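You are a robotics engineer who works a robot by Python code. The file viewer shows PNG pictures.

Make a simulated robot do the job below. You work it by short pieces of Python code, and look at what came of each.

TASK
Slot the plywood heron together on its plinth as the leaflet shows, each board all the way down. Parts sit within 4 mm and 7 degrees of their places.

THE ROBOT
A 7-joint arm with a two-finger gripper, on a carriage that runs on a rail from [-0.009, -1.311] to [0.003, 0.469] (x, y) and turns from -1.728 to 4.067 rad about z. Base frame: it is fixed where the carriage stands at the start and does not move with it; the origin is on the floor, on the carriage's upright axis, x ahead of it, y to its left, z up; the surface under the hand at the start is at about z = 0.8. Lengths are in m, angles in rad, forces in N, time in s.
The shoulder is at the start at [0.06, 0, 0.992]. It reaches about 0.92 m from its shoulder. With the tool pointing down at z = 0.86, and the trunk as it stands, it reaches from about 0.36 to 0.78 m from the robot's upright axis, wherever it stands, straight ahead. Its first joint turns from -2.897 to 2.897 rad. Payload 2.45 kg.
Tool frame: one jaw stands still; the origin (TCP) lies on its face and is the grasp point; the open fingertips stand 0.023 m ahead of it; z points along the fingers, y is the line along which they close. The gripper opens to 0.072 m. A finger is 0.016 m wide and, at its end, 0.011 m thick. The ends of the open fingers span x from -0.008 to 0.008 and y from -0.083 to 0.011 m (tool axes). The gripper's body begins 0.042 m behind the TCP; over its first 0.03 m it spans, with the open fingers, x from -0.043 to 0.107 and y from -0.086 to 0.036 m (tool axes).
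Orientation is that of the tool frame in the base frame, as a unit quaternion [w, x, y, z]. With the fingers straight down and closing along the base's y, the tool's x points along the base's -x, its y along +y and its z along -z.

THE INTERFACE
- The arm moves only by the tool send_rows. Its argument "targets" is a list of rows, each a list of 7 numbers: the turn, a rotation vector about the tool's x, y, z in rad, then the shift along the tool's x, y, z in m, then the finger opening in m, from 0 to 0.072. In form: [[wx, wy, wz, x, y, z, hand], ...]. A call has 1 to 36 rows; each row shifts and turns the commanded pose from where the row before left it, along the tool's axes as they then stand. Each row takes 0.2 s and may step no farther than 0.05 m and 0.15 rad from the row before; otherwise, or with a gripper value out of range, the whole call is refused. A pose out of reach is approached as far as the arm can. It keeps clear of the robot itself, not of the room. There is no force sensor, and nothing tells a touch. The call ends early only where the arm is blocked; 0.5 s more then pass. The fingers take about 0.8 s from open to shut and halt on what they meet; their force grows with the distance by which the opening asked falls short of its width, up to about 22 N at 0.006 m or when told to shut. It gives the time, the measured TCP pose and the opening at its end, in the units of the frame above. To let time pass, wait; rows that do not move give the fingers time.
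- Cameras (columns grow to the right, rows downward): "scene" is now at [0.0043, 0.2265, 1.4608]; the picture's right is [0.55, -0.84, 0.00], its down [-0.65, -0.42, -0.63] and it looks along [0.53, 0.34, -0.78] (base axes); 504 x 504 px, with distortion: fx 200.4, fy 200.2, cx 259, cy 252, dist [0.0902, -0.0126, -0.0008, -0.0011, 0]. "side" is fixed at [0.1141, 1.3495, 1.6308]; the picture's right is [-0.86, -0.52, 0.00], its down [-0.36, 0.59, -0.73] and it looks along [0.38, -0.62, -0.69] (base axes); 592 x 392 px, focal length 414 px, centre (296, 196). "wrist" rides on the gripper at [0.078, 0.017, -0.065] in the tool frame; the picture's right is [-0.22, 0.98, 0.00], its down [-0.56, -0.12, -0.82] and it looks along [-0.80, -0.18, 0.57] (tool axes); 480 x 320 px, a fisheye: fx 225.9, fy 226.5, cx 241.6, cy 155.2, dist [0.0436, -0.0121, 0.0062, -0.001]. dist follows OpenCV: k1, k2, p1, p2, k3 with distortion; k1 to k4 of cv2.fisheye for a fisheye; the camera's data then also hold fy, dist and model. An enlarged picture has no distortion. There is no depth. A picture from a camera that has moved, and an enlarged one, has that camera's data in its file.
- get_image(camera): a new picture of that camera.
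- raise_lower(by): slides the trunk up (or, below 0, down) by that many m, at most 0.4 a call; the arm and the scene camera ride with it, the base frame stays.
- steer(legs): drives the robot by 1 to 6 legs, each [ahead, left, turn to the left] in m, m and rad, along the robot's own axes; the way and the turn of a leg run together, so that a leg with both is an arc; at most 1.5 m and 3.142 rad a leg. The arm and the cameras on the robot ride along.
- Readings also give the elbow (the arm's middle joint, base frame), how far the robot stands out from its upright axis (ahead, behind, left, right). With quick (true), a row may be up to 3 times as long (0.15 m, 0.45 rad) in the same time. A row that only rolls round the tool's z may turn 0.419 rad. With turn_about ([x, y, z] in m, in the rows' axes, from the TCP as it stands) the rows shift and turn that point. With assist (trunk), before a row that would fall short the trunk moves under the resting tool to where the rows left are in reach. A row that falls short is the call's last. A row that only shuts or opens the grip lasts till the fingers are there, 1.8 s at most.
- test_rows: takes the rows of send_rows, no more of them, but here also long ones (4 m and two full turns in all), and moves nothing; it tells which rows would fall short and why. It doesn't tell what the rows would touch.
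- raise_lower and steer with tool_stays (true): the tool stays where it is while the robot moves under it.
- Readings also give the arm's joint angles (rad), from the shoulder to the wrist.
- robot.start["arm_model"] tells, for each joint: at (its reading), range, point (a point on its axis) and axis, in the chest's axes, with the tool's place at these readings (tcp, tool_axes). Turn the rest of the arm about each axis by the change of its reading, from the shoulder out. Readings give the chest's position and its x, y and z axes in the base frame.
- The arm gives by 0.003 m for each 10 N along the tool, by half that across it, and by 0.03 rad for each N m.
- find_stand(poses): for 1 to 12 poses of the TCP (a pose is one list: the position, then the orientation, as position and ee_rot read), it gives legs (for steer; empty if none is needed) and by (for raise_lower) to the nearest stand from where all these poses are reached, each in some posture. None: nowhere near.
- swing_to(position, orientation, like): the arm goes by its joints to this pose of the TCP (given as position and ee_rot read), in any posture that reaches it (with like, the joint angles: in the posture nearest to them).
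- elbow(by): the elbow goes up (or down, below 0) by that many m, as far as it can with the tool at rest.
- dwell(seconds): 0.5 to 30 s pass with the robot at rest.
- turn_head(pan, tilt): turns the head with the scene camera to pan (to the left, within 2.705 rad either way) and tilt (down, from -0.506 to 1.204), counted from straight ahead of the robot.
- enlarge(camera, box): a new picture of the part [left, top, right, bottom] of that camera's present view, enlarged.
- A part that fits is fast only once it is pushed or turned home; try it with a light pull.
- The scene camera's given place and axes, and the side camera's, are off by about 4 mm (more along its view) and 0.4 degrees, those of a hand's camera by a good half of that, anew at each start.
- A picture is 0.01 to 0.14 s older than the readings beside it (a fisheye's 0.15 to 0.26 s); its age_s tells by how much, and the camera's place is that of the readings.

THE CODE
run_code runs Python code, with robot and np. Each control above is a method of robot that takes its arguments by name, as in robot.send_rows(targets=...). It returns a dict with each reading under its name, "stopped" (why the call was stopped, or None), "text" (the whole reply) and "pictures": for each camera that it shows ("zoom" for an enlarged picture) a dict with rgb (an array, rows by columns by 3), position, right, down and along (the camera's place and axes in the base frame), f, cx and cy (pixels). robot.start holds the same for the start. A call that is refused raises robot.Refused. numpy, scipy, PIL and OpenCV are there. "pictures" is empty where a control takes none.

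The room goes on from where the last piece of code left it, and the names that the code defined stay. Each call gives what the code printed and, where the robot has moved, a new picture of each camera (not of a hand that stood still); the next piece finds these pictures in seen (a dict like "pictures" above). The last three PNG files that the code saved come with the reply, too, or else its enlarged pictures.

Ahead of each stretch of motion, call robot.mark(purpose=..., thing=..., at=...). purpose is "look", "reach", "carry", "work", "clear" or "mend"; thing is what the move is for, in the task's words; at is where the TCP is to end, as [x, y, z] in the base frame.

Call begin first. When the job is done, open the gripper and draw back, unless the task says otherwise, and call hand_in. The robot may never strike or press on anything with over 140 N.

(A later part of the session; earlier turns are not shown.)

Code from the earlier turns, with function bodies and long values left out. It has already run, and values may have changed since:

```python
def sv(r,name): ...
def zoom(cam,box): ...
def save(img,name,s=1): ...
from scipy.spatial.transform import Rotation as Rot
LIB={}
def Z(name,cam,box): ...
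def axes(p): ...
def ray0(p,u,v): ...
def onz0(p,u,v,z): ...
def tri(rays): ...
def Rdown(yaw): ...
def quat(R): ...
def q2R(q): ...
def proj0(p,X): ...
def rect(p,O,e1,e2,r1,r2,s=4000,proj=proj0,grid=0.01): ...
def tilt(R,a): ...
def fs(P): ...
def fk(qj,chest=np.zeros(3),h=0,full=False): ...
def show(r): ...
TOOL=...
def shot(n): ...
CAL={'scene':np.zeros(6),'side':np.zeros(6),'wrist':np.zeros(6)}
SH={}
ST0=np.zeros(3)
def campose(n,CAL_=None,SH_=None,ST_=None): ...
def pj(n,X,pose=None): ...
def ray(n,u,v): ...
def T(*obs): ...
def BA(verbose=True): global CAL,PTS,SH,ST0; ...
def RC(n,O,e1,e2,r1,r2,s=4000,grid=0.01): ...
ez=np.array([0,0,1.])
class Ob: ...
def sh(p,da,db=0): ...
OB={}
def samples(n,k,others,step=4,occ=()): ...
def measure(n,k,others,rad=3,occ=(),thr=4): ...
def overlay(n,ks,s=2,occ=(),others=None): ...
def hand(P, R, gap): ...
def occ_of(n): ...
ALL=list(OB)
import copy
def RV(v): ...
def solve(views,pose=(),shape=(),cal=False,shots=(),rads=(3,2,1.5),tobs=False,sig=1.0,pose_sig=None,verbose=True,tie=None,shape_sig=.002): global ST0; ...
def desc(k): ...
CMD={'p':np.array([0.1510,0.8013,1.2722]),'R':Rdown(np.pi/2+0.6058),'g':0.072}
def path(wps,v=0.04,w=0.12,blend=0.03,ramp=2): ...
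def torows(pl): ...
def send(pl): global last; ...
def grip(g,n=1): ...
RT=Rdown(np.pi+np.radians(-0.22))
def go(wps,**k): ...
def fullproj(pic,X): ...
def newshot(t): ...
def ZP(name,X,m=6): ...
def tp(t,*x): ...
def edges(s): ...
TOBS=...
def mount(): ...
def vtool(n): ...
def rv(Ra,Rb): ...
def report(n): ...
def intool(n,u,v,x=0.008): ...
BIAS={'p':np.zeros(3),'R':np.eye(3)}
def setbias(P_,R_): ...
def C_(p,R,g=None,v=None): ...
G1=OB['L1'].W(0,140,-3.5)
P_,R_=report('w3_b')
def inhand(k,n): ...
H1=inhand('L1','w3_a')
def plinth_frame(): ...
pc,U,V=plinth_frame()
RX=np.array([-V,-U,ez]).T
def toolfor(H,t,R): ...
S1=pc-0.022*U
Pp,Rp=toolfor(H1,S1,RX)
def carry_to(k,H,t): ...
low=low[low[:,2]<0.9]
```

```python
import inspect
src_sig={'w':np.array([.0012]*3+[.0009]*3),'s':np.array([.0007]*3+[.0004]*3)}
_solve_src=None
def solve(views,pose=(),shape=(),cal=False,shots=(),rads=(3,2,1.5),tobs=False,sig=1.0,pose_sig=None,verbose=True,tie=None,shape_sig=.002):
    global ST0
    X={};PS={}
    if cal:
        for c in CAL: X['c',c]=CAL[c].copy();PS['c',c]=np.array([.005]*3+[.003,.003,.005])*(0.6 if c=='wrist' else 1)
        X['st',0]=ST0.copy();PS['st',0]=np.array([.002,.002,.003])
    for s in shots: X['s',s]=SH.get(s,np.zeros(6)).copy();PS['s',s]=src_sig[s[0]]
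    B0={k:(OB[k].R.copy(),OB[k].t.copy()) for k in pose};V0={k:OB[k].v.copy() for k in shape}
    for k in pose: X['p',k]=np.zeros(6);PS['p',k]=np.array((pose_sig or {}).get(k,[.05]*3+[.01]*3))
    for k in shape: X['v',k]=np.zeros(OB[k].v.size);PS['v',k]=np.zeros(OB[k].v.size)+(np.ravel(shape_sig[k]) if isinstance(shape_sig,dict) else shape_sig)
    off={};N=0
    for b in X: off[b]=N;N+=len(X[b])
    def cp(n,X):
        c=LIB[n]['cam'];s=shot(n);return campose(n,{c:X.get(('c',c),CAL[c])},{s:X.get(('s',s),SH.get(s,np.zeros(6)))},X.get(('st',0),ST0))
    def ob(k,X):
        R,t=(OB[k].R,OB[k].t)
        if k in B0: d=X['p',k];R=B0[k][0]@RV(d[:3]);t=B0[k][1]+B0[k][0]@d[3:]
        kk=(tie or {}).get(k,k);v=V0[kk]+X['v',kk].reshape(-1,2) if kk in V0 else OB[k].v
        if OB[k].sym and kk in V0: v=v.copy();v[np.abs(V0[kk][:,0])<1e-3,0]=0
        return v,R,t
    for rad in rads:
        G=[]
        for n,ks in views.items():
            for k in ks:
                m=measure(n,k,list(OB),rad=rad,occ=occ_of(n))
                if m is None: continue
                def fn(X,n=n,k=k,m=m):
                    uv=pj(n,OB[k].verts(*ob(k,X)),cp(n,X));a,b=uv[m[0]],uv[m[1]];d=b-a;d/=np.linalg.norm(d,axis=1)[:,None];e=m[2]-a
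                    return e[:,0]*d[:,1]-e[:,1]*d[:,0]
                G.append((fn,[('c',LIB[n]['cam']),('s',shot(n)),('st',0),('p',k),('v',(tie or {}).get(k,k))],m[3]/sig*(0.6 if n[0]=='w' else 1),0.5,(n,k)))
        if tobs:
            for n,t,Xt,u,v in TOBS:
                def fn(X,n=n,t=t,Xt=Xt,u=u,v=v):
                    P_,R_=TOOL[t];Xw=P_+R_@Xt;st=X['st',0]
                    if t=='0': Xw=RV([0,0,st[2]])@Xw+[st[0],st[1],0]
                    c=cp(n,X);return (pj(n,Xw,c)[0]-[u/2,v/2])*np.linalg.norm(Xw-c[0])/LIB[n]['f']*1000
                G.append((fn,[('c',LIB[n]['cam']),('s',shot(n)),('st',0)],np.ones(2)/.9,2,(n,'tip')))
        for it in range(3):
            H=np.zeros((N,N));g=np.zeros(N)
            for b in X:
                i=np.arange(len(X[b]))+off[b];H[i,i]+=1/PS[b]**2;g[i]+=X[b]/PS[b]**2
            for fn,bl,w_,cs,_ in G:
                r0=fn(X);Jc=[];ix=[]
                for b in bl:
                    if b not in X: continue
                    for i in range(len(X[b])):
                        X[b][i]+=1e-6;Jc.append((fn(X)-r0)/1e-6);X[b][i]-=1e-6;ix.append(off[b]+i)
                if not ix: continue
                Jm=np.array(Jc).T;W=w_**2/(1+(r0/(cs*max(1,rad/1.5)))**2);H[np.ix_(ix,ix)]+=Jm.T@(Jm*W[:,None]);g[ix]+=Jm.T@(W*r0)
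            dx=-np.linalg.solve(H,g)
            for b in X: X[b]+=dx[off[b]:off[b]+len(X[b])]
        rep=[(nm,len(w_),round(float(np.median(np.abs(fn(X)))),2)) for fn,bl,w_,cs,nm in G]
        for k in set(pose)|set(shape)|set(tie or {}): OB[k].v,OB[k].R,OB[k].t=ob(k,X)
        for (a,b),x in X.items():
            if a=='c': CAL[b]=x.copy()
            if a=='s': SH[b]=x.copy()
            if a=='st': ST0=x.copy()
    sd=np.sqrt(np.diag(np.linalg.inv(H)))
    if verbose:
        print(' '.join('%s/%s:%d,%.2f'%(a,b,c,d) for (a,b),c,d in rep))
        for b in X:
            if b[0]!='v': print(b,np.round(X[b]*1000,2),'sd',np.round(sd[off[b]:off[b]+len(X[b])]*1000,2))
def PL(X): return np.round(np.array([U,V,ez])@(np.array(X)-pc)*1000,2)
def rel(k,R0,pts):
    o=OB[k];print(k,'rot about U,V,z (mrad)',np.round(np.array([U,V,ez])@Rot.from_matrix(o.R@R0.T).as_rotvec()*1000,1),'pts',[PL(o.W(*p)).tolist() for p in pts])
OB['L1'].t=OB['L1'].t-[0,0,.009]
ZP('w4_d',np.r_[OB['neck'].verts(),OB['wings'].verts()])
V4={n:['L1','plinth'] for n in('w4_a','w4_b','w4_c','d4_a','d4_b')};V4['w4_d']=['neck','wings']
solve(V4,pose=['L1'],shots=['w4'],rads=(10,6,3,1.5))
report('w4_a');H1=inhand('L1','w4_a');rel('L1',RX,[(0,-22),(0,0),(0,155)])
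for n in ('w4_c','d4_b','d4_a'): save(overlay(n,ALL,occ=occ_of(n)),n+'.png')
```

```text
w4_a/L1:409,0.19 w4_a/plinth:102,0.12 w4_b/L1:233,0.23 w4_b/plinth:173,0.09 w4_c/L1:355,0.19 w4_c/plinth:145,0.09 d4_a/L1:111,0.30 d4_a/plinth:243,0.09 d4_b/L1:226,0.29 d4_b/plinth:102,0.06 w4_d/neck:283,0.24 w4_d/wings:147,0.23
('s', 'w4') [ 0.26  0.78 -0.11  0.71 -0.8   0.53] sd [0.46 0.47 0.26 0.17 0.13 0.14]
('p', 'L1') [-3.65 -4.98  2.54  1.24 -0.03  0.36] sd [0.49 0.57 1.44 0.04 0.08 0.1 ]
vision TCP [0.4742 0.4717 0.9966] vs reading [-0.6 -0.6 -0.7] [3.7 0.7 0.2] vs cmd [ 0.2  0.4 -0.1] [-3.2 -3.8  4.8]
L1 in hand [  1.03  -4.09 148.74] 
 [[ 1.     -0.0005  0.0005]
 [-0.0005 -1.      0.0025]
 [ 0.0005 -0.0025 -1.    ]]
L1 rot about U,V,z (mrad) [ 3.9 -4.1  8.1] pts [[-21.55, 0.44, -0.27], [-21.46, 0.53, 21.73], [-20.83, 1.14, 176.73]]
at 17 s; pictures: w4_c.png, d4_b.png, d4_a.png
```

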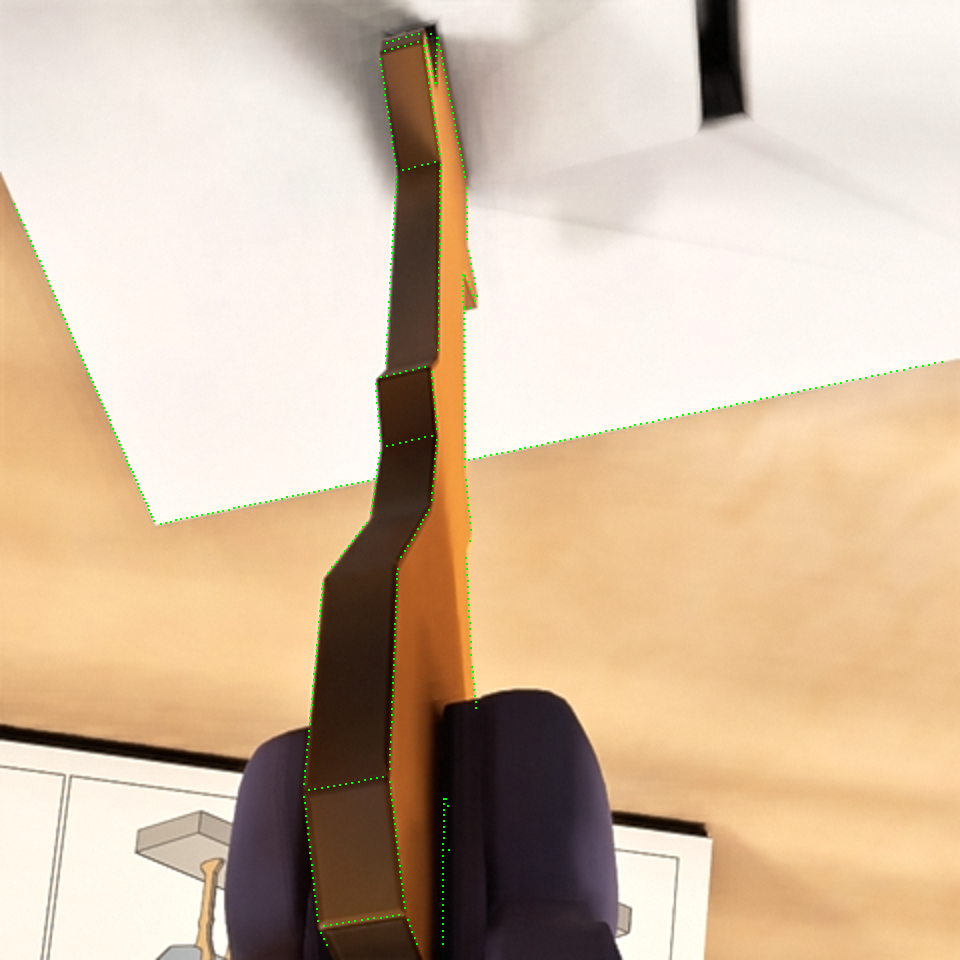

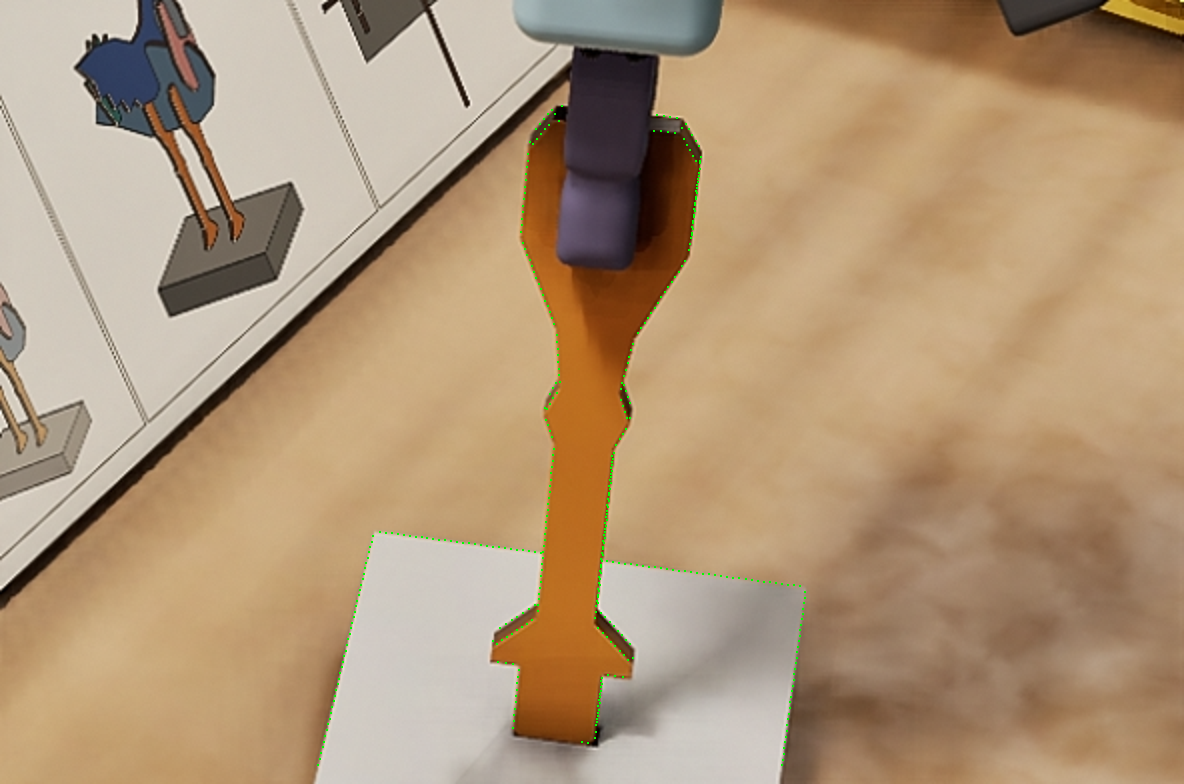

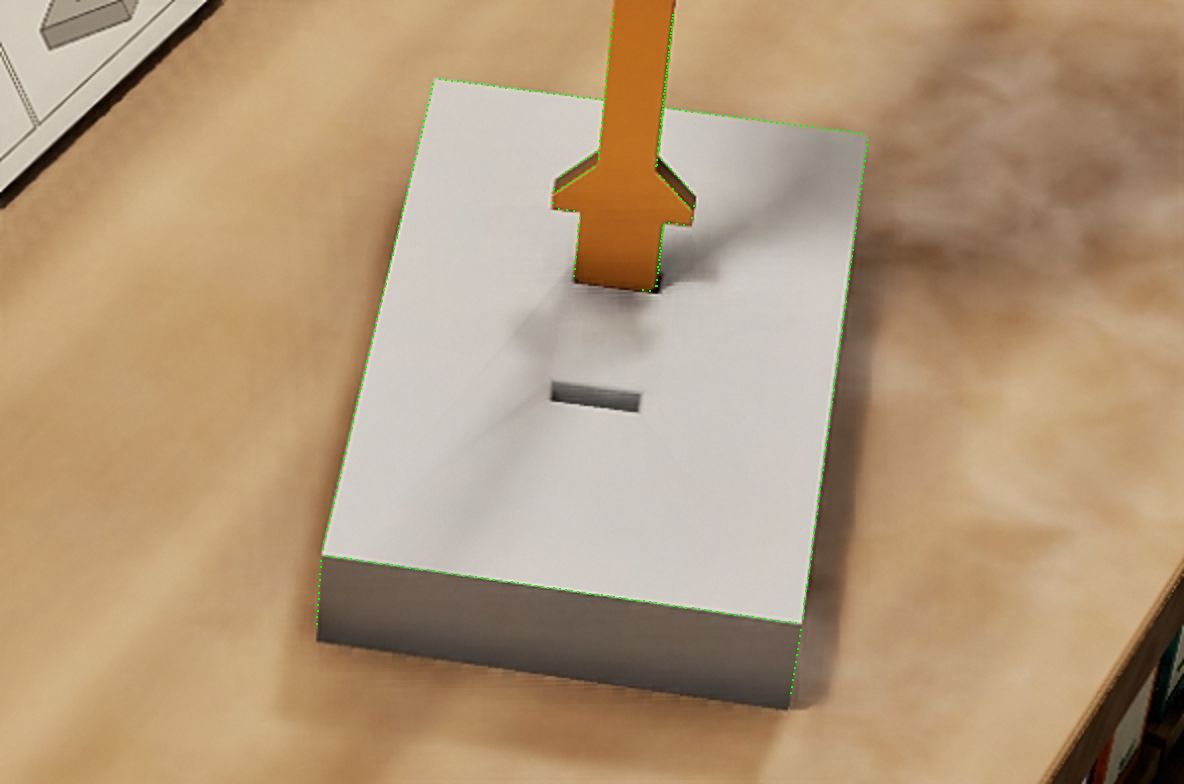

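```python
P_,R_=vtool('w4_a');setbias(P_,R_)
Pp,Rp=toolfor(H1,S1,RX)
robot.mark(purpose='work',thing='first leg',at=[float(x) for x in Pp])
r=go([C_(Pp+[0,0,.0195],Rp,None,0.002),C_(Pp+[0,0,-.0015],Rp)],v=0.007,ramp=1,blend=0)
def check(t,k,H,focus,statics=('plinth',),rads=(8,4,2,1.5),far=('neck','wings'),free=()):
    newshot(t)
    if H is not None:
        P_,R_=TOOL[t];OB[k].t=P_+R_@H[0];OB[k].R=R_@H[1]
    vv=OB[k].verts();f=np.array(focus)
    ZP('w%s_a'%t,f);ZP('w%s_b'%t,np.r_[OB['plinth'].verts(),f]);ZP('w%s_c'%t,np.r_[f,tp(t,(0,10,20),(0,-10,10))])
    ZP('d%s_a'%t,OB['plinth'].verts());ZP('d%s_b'%t,vv);ZP('d%s_c'%t,f)
    VV={n%t:[k]+list(statics) for n in('w%s_a','w%s_b','w%s_c','d%s_a','d%s_b','d%s_c')}
    if far: ZP('w%s_d'%t,np.concatenate([OB[m].verts() for m in far]));VV['w%s_d'%t]=list(far)
    return VV
OB['L1'].zmin=pc[2]+.001
V5=check('5','L1',H1,[S1+.03*U,S1-.01*U,S1+[0,0,.07]])
for n in ('w5_c','d5_b','d5_c'): save(overlay(n,ALL,occ=occ_of(n)),n+'.png')
```

```text
6 rows
stopped None t 18.8 pos [0.475, 0.4706, 0.975] err mm [1.6 0.8 1.5] rot mrad [ 0.1 -2.2  6.5] gap 0.0058 q [0.428, 0.546, -0.323, 2.121, 0.185, 0.611, -0.892] chest z 1.0913
at 19 s; pictures: scene, wrist, side, w5_c.png, d5_b.png, d5_c.png
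```

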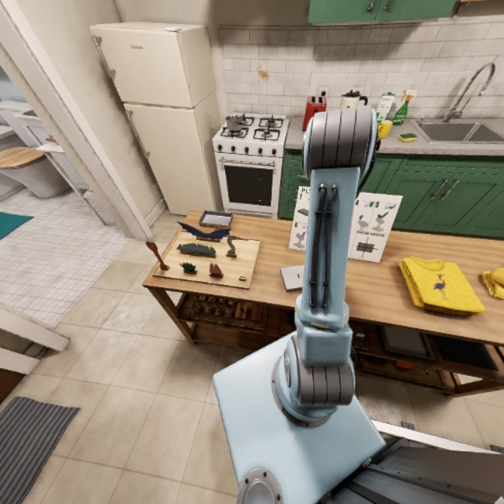

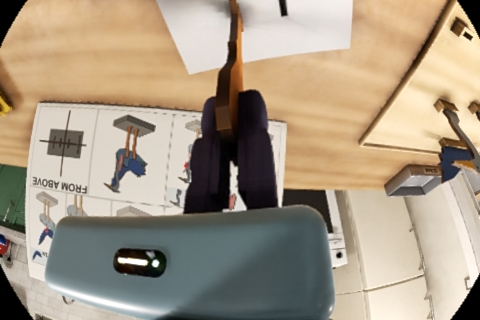

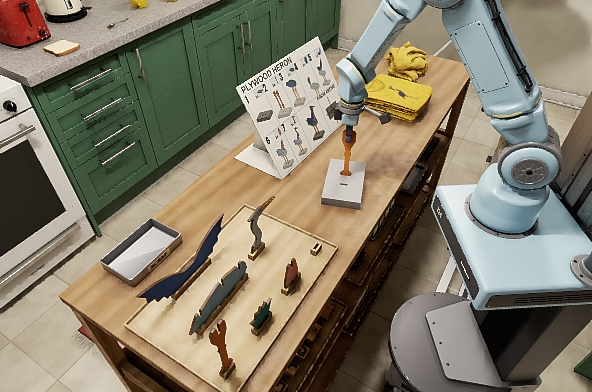

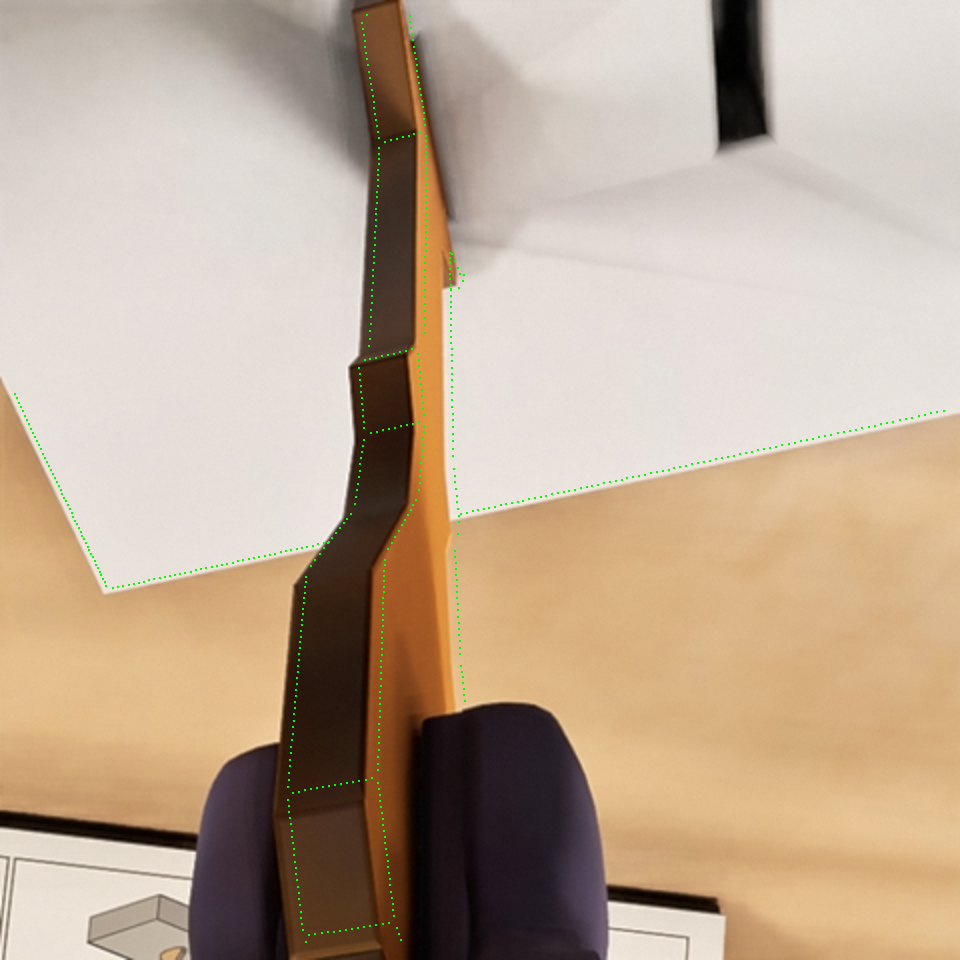

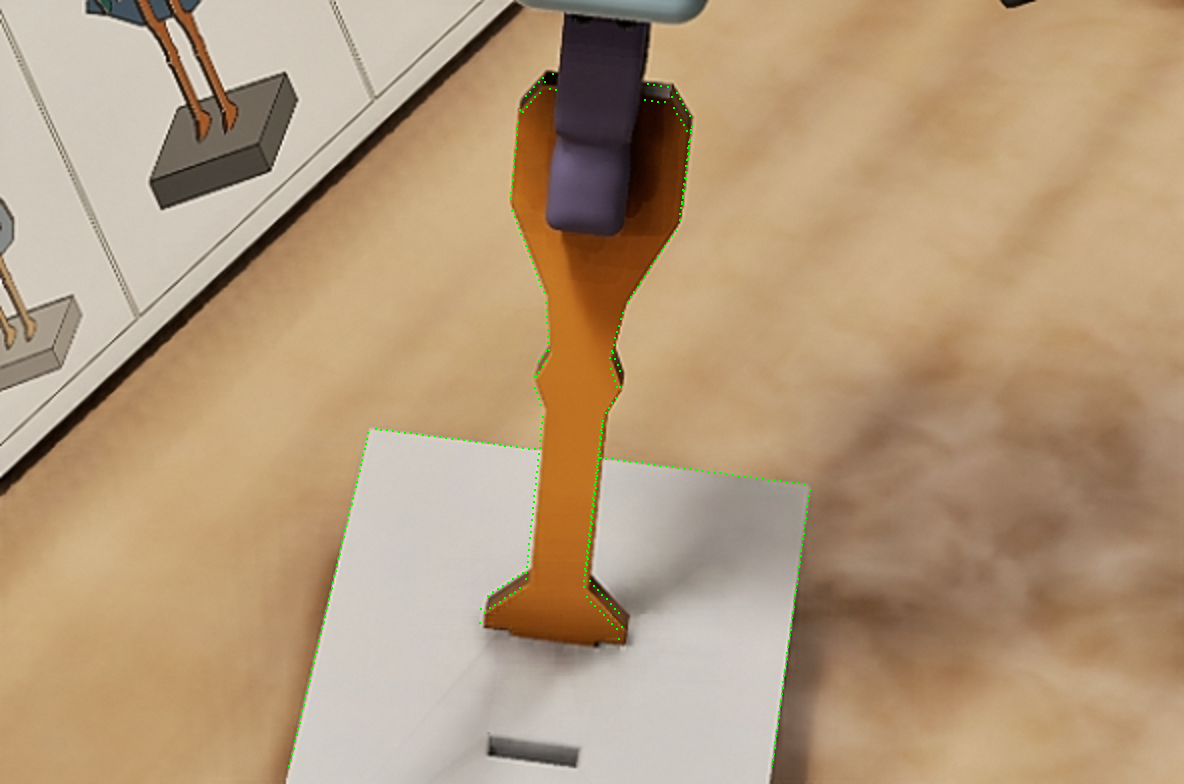

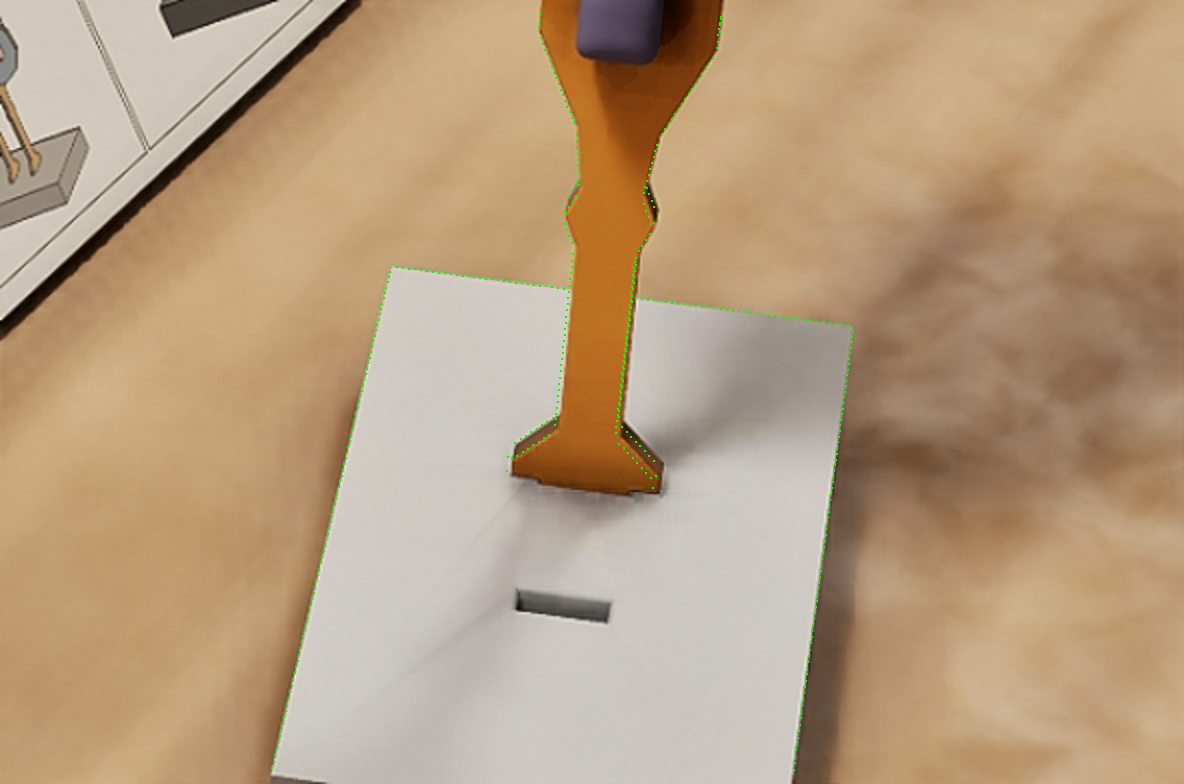

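```python
def fit(VV,t,k,H,free=(),rads=(6,3,1.5),verbose=True):
    n='w%s_a'%t
    def put():
        P_,R_=vtool(n);OB[k].t=P_+R_@H[0];OB[k].R=R_@H[1]
    if H is not None: put()
    solve({a:[m for m in b if m!=k] for a,b in VV.items() if a[0]=='w'},shots=['w'+t],rads=(7,3),verbose=False)
    if H is not None: put()
    solve(VV,pose=[k]+list(free),shots=['w'+t],rads=rads,verbose=verbose,pose_sig={m:[.02]*3+[.002]*3 for m in free})
    report(n);return inhand(k,n)
H1b=fit(V5,'5','L1',H1);rel('L1',RX,[(0,-22),(0,0),(0,155)])
save(overlay('w5_a',ALL,occ=occ_of('w5_a')),'a.png');save(Z('d5_e','side',[325,160,365,187]),'b.png',2)
```

```text
w5_a/L1:331,0.18 w5_a/plinth:84,0.13 w5_b/L1:177,0.20 w5_b/plinth:174,0.10 w5_c/L1:303,0.18 w5_c/plinth:128,0.08 d5_a/L1:103,0.31 d5_a/plinth:243,0.10 d5_b/L1:201,0.32 d5_b/plinth:129,0.07 d5_c/L1:159,0.36 d5_c/plinth:169,0.10 w5_d/neck:291,0.29 w5_d/wings:120,0.44
('s', 'w5') [ 2.24  0.34 -1.8   0.63 -0.63  0.91] sd [0.48 0.45 0.26 0.15 0.12 0.14]
('p', 'L1') [ 0.   -9.4   1.22  1.35 -0.07 -0.03] sd [0.51 0.59 1.55 0.05 0.07 0.09]
vision TCP [0.4751 0.4704 0.9756] vs reading [ 0.1 -0.2  0.6] [-1.8 -0.9 -2.3] vs cmd [1.7 0.6 2.1] [-1.6 -3.   4.1]
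L1 in hand [  2.38  -4.05 148.76] 
 [[ 1.     -0.0018 -0.0093]
 [-0.0018 -1.      0.0022]
 [-0.0093 -0.0022 -1.    ]]
L1 rot about U,V,z (mrad) [10.   2.1  0.7] pts [[-22.0, -0.09, -21.3], [-22.04, 0.13, 0.69], [-22.36, 1.68, 155.69]]
at 19 s; pictures: a.png, b.png
```

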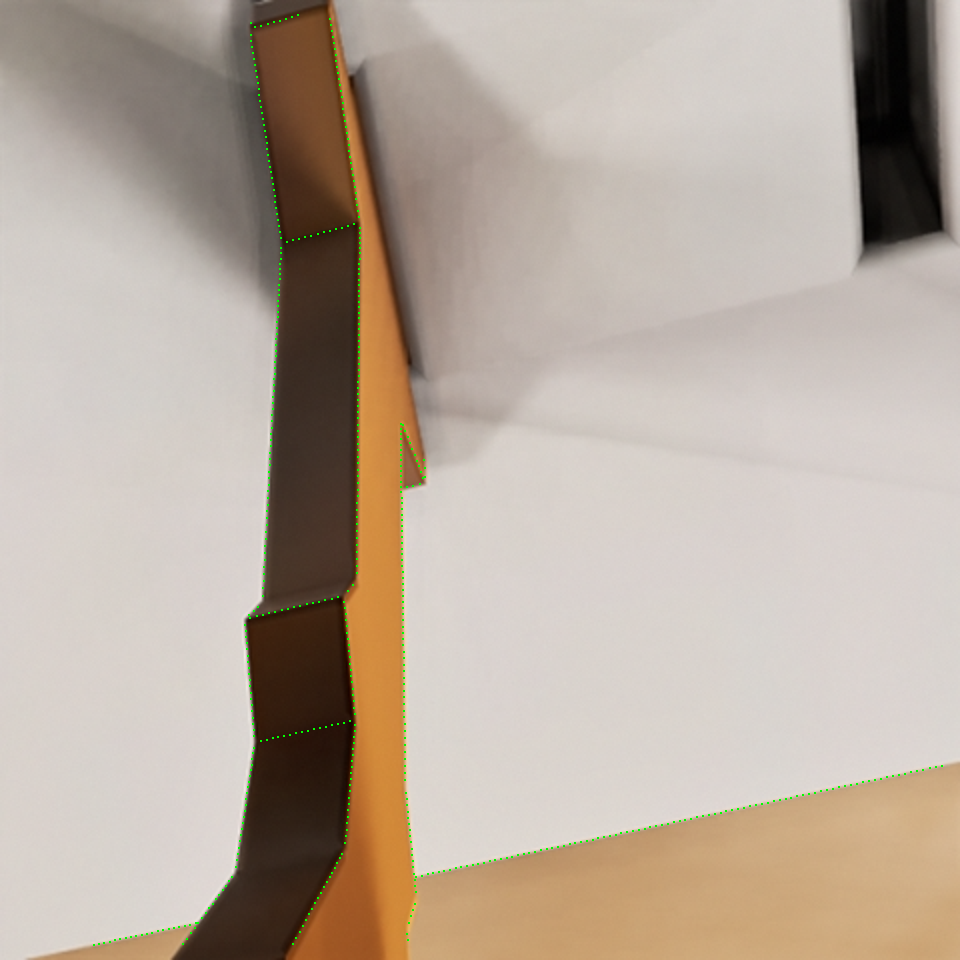

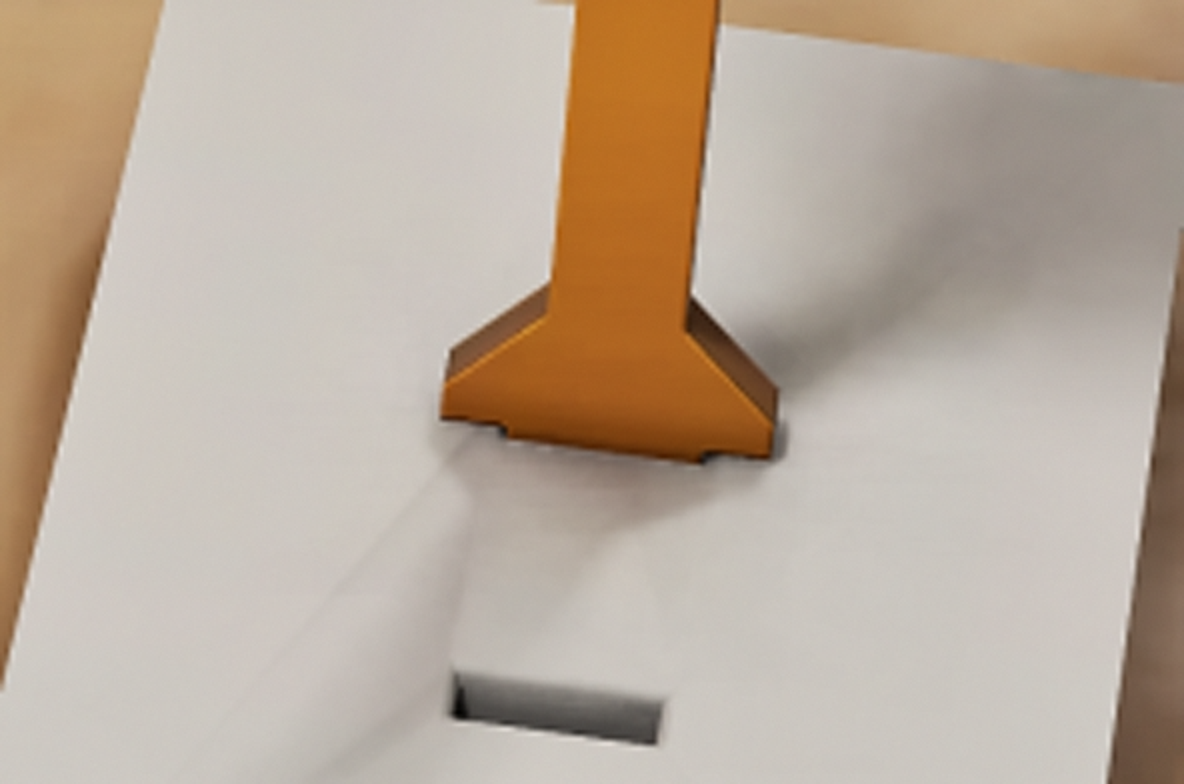

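```python
r=go([(CMD['p']-0.0014*V+[0,0,-.003],None)],v=0.002,ramp=0)
V6=check('6','L1',H1b,[S1+.03*U,S1-.01*U,S1+[0,0,.07]])
H1c=fit(V6,'6','L1',H1b,verbose=False);rel('L1',RX,[(0,-22),(0,0),(0,155)])
save(overlay('w6_a',ALL,occ=occ_of('w6_a')),'a.png');save(Z('d6_e','side',[325,160,365,187]),'b.png',2)
```

```text
2 rows
stopped None t 19.3 pos [0.4743, 0.4702, 0.9757] err mm [2.2 0.9 5.2] rot mrad [-1.2 -6.4  6.5] gap 0.0058 q [0.429, 0.545, -0.321, 2.124, 0.19, 0.602, -0.892] chest z 1.0913
vision TCP [0.4741 0.4702 0.9756] vs reading [-0.2 -0.  -0.1] [ 0.4 -2.7 -1.4] vs cmd [2.  0.9 5.1] [-0.7 -9.1  5. ]
L1 in hand [  2.41  -4.   148.88] 
 [[ 0.9999 -0.0024 -0.0104]
 [-0.0024 -1.      0.0016]
 [-0.0104 -0.0016 -0.9999]]
L1 rot about U,V,z (mrad) [5.1 1.5 2.2] pts [[-22.0, -0.15, -21.46], [-22.03, -0.03, 0.54], [-22.26, 0.75, 155.54]]
at 19 s; pictures: scene, wrist, side, a.png, b.png
```

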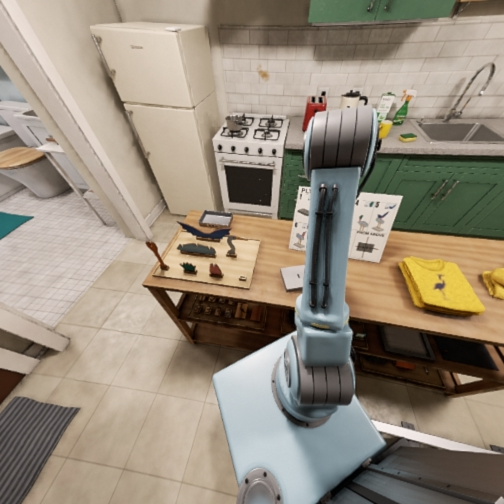

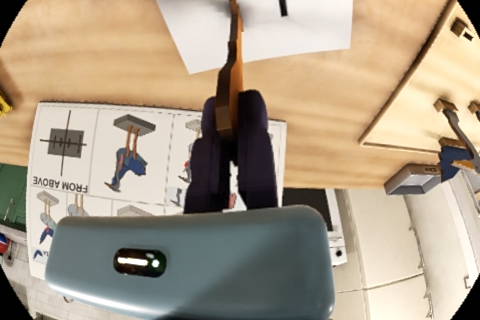

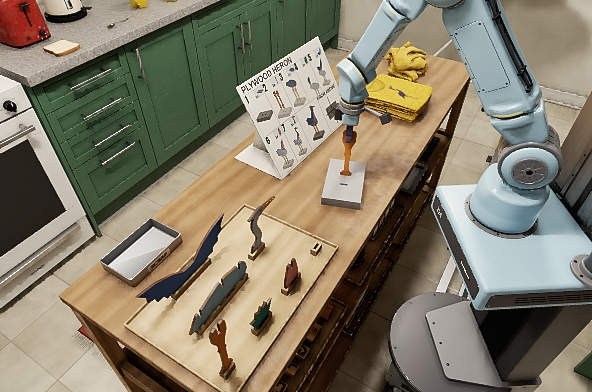

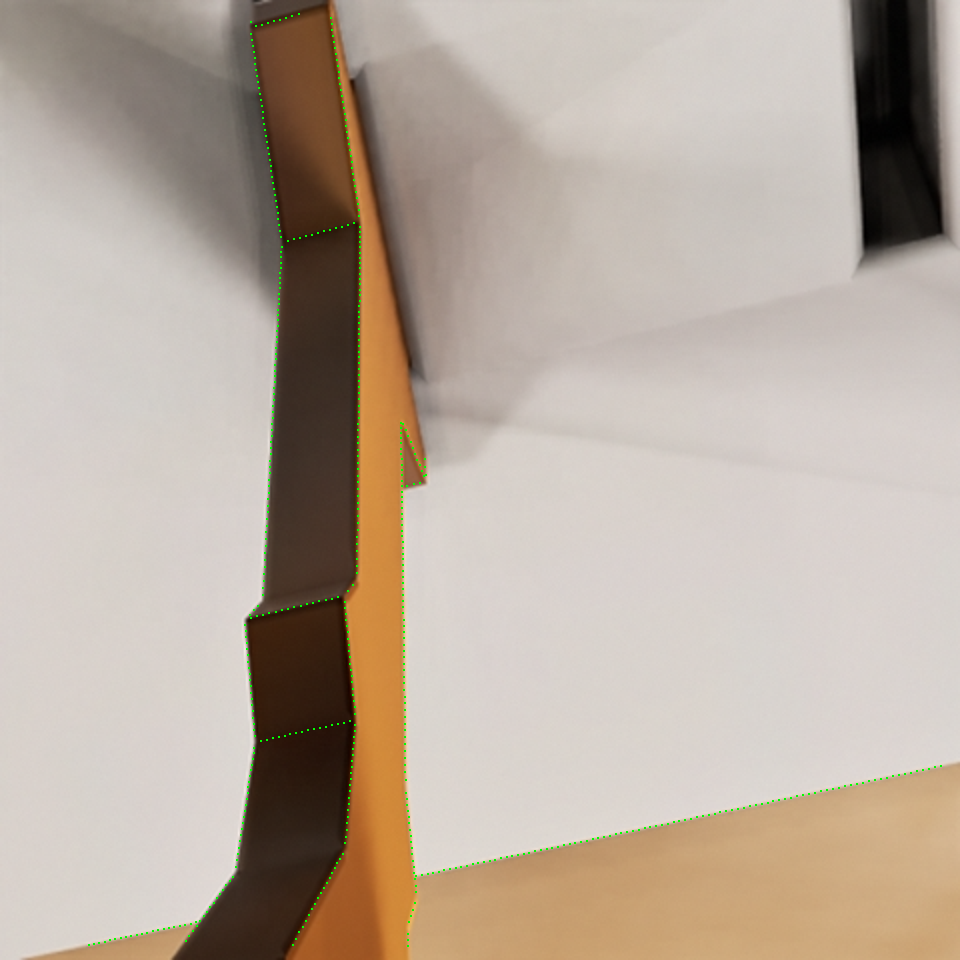

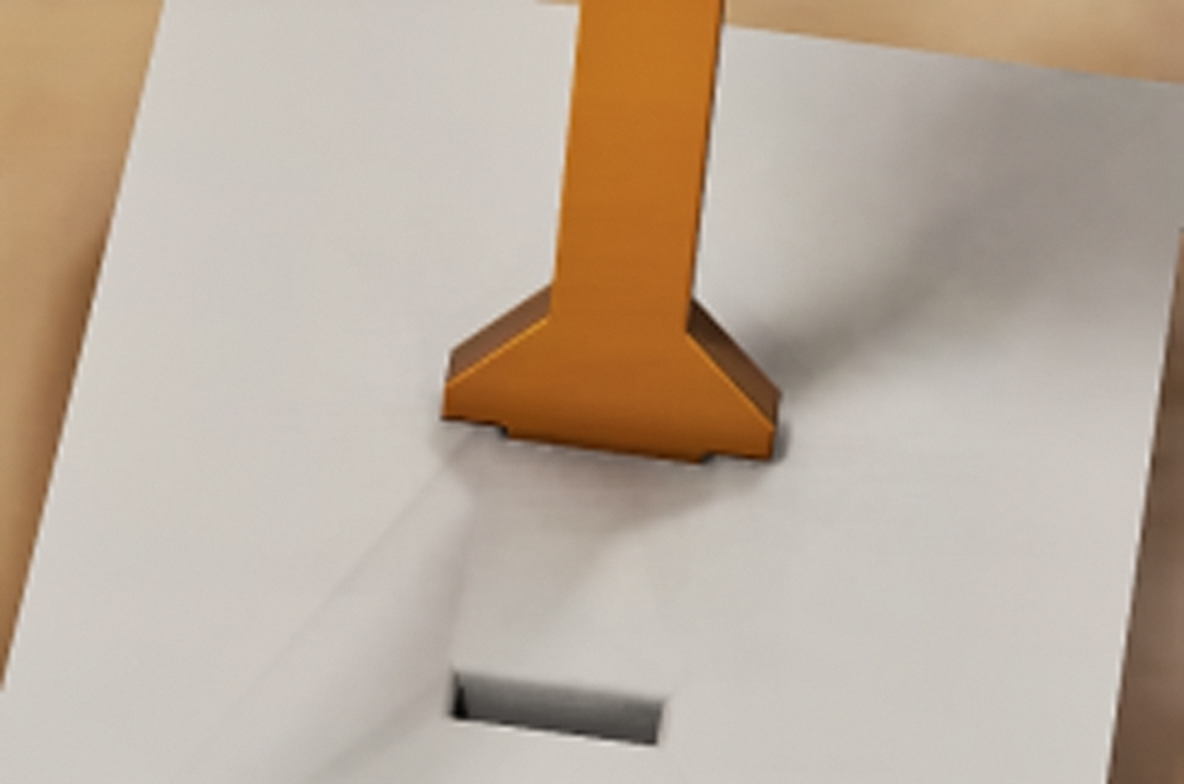

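```python
robot.mark(purpose='clear',thing='first leg',at=[0.474,0.472,1.04])
p0=CMD['p']+[0,0,.005]+0.001*V
r=send([(p0,CMD['R'],0.0)]);r=grip(0.02)
BIAS['p']=np.zeros(3);BIAS['R']=np.eye(3)
G2=OB['L2'].W(0,140,-3.8)
robot.mark(purpose='reach',thing='second leg',at=[float(x) for x in G2])
r=go([(p0+0.003*U+[0,0,.01],None,0.02,0.01),(p0+0.003*U+[0,0,.075],None,0.02,0.03),([0.42,0.95,1.045],RT,0.024),(G2+[-0.004,0,.055],RT,0.024)],v=0.045,blend=0.025)
```

```text
stopped None t 20.0 pos [0.4741, 0.4703, 0.9759] err mm [1.1 0.6 0.4] rot mrad [ 0.5 -4.1  2.5] gap 0.0058 q [0.428, 0.543, -0.321, 2.124, 0.187, 0.607, -0.89] chest z 1.0909
stopped None t 20.5 pos [0.474, 0.4704, 0.9759] err mm [1.  0.7 0.4] rot mrad [ 0.5 -4.1  2.5] gap 0.0201 q [0.428, 0.543, -0.321, 2.126, 0.187, 0.607, -0.89] chest z 1.0911
20 rows
stopped None t 25.0 pos [0.4074, 1.113, 1.0236] err mm [-1.4  1.6  3. ] rot mrad [-5.7  2.8 -1.8] gap 0.024 q [-0.456, 1.129, -0.058, 0.641, -0.445, 1.649, -1.033] chest z 1.0918
at 25 s; pictures: scene, wrist, side
```

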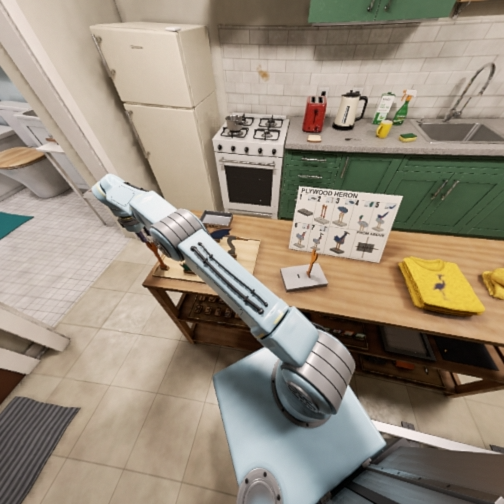

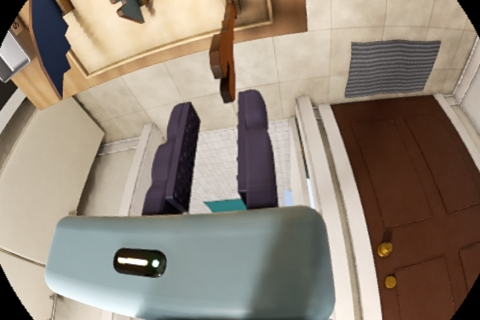

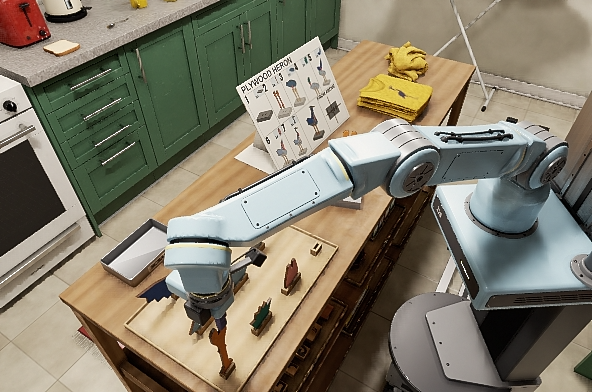

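```python
newshot('7')
ZP('w7_a',np.r_[OB['L2'].verts(),tp('7',(0,10,20),(0,-30,20))]);ZP('w7_b',np.array([OB['wings'].W(-136,111),OB['wings'].W(-70,30),OB['body'].W(-110,30),OB['body'].W(-80,64)]))
ZP('d7_a',np.r_[OB['L2'].verts(),OB['tail'].verts(),OB['breast'].verts()]);ZP('s7_a',np.r_[OB['L1'].verts(),OB['plinth'].verts()])
solve({'s7_a':['plinth']},shots=['s7'],verbose=True)
solve({'s7_a':['L1']},pose=['L1'],pose_sig={'L1':[.03]*3+[.0003]*3},rads=(6,3,1.5));rel('L1',RX,[(0,0),(0,155)])
solve({'w7_a':['L2'],'w7_b':['wings','body']},shots=['w7'],rads=(10,6,3,1.5))
P_,R_=report('w7_a');print('leg top face in tool',R_.T@(OB['L2'].W(0,155,-3)-P_)*1000)
for n in ('w7_a','s7_a','d7_a'): save(overlay(n,ALL,occ=occ_of(n)),n+'.png')
```

```text
s7_a/plinth:226,0.07
('s', 's7') [-0.11 -0.12 -0.07 -0.11  0.03 -0.16] sd [0.38 0.37 0.55 0.33 0.34 0.33]
s7_a/L1:148,0.14
('p', 'L1') [ 2.59  6.51 -3.49  0.03  0.03 -0.01] sd [1.6  2.33 5.45 0.23 0.16 0.28]
L1 rot about U,V,z (mrad) [-1.4 -1.1 -1.3] pts [[-22.06, -0.06, 0.53], [-21.89, -0.28, 155.53]]
w7_a/L2:295,0.19 w7_b/wings:203,0.09 w7_b/body:179,0.29
('s', 'w7') [ 1.04  0.65  0.84  1.3  -0.95 -0.01] sd [0.74 0.59 0.43 0.08 0.14 0.18]
vision TCP [0.4053 1.1119 1.0221] vs reading [-2.1 -1.1 -1.5] [ 0.8 -0.6 -0.9] vs cmd [-3.5  0.5  1.5] [-4.8  2.2 -2.8]
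leg top face in tool [ 0.2815 -8.3952 41.5098]
at 25 s; pictures: w7_a.png, s7_a.png, d7_a.png
```

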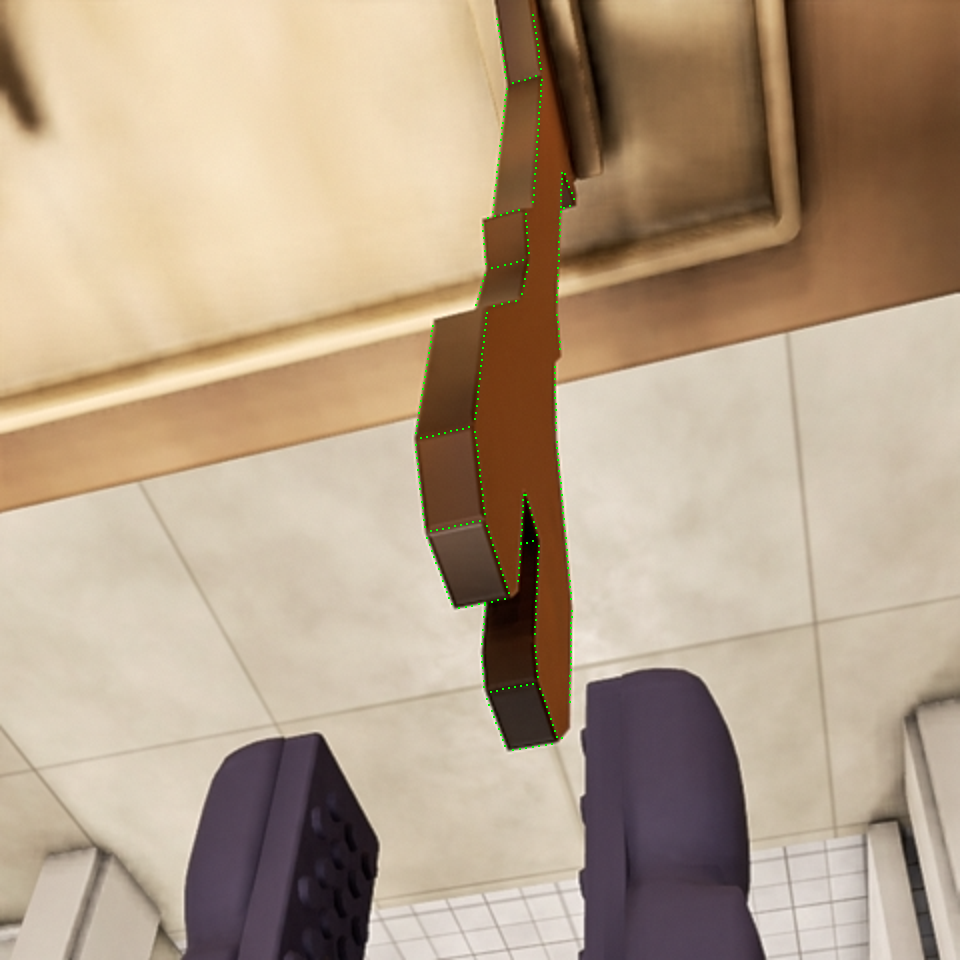

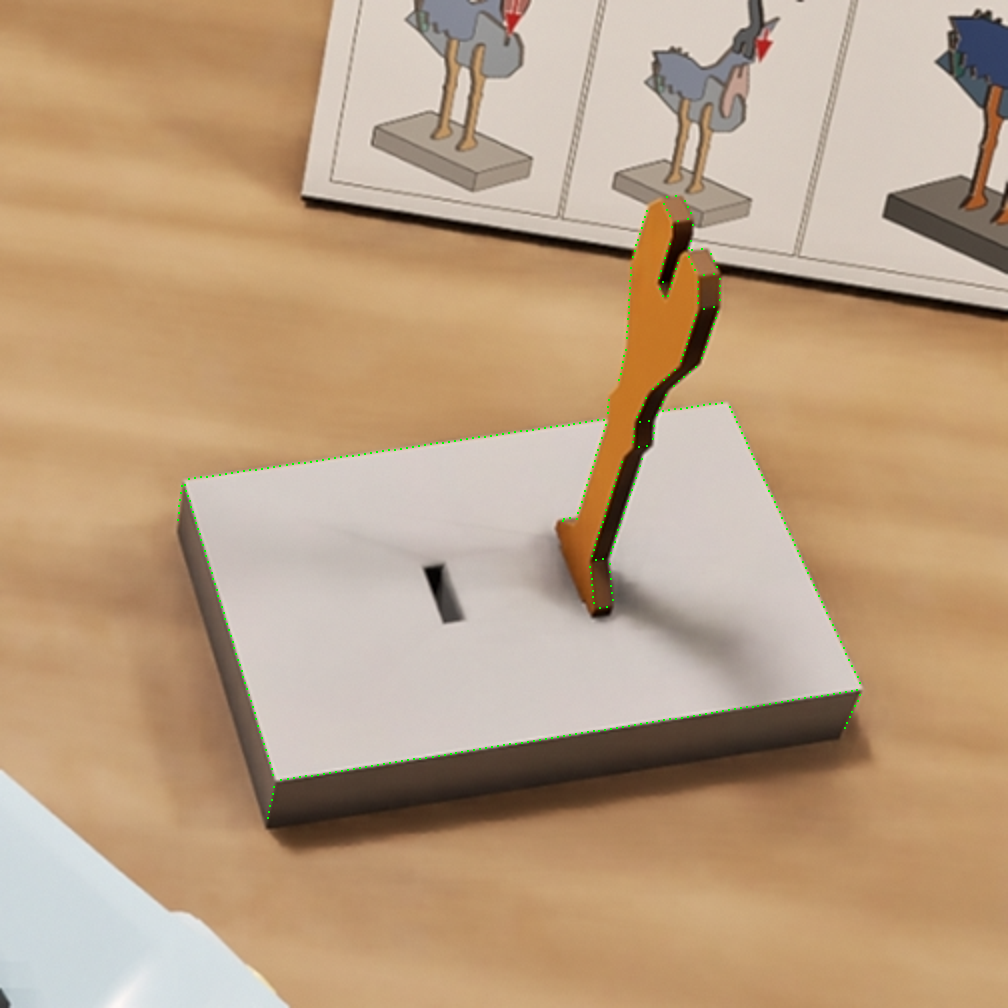

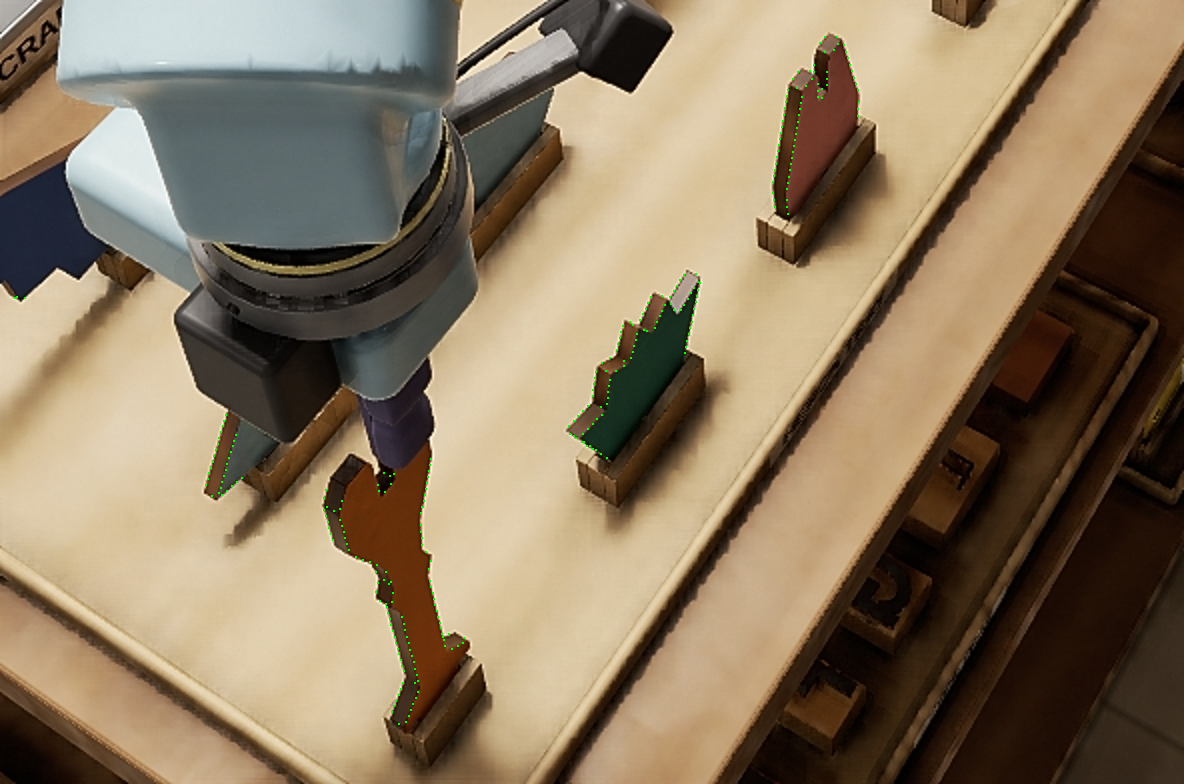

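```python
setbias(P_,R_)
RT2=Rdown(np.pi+np.radians(-0.25))
r=go([C_(G2+[-.002,0,.03],RT2,0.02),C_(G2,RT2,0.02)],v=0.02)
r=grip(0.0)
newshot('8')
vv=OB['L2'].verts()
ZP('w8_a',np.r_[vv[vv[:,2]<0.945],tp('8',(0,10,20),(0,-10,10))]);ZP('w8_b',np.array([OB['wings'].W(-136,111),OB['wings'].W(-70,30),OB['body'].W(-110,30),OB['body'].W(-80,64)]));ZP('d8_a',vv)
solve({'w8_a':['L2'],'w8_b':['wings','body']},shots=['w8'],rads=(12,8,4),verbose=False)
solve({'w8_a':['L2'],'w8_b':['wings','body'],'d8_a':['L2']},shots=['w8'],pose=['L2'],rads=(5,3,1.5))
report('w8_a');H2=inhand('L2','w8_a');print(desc('L2'))
for n in ('w8_a','d8_a'): save(overlay(n,ALL,occ=occ_of(n)),n+'.png')
```

```text
5 rows
stopped None t 26.4 pos [0.4163, 1.1128, 0.9634] err mm [ 0.   2.  -0.7] rot mrad [-2.   5.1 -4. ] gap 0.0199 q [-0.438, 1.192, -0.035, 0.684, -0.398, 1.501, -0.983] chest z 1.0918
stopped None t 27.1 pos [0.4158, 1.1129, 0.9637] err mm [-0.5  2.1 -0.4] rot mrad [-0.6  3.6  0.2] gap 0.0061 q [-0.438, 1.19, -0.033, 0.691, -0.396, 1.494, -0.984] chest z 1.0918
w8_a/L2:282,0.19 w8_b/wings:193,0.11 w8_b/body:197,0.23 d8_a/L2:104,0.13
('s', 'w8') [ 0.42  0.32  0.01  1.41 -1.28 -0.03] sd [0.91 0.71 0.8  0.16 0.25 0.18]
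('p', 'L2') [-4.27 -1.01  5.38 -0.11  0.5  -0.11] sd [1.09 1.47 3.41 0.11 0.12 0.25]
vision TCP [0.4139 1.112  0.9634] vs reading [-1.9 -0.9 -0.3] [ 1.1 -0.   1.1] vs cmd [-2.4  1.2 -0.7] [0.5 3.6 1.3]
L2 in hand [  1.31  -3.45 137.87] 
 [[ 1.      0.0011 -0.0065]
 [ 0.001  -1.     -0.0023]
 [-0.0065  0.0023 -1.    ]]
L2 t=[0.4172 1.1114 0.8255] yaw(normal)=-0.08 up=[0.0037 0.0012 1.    ]
at 27 s; pictures: scene, wrist, side, w8_a.png, d8_a.png
```

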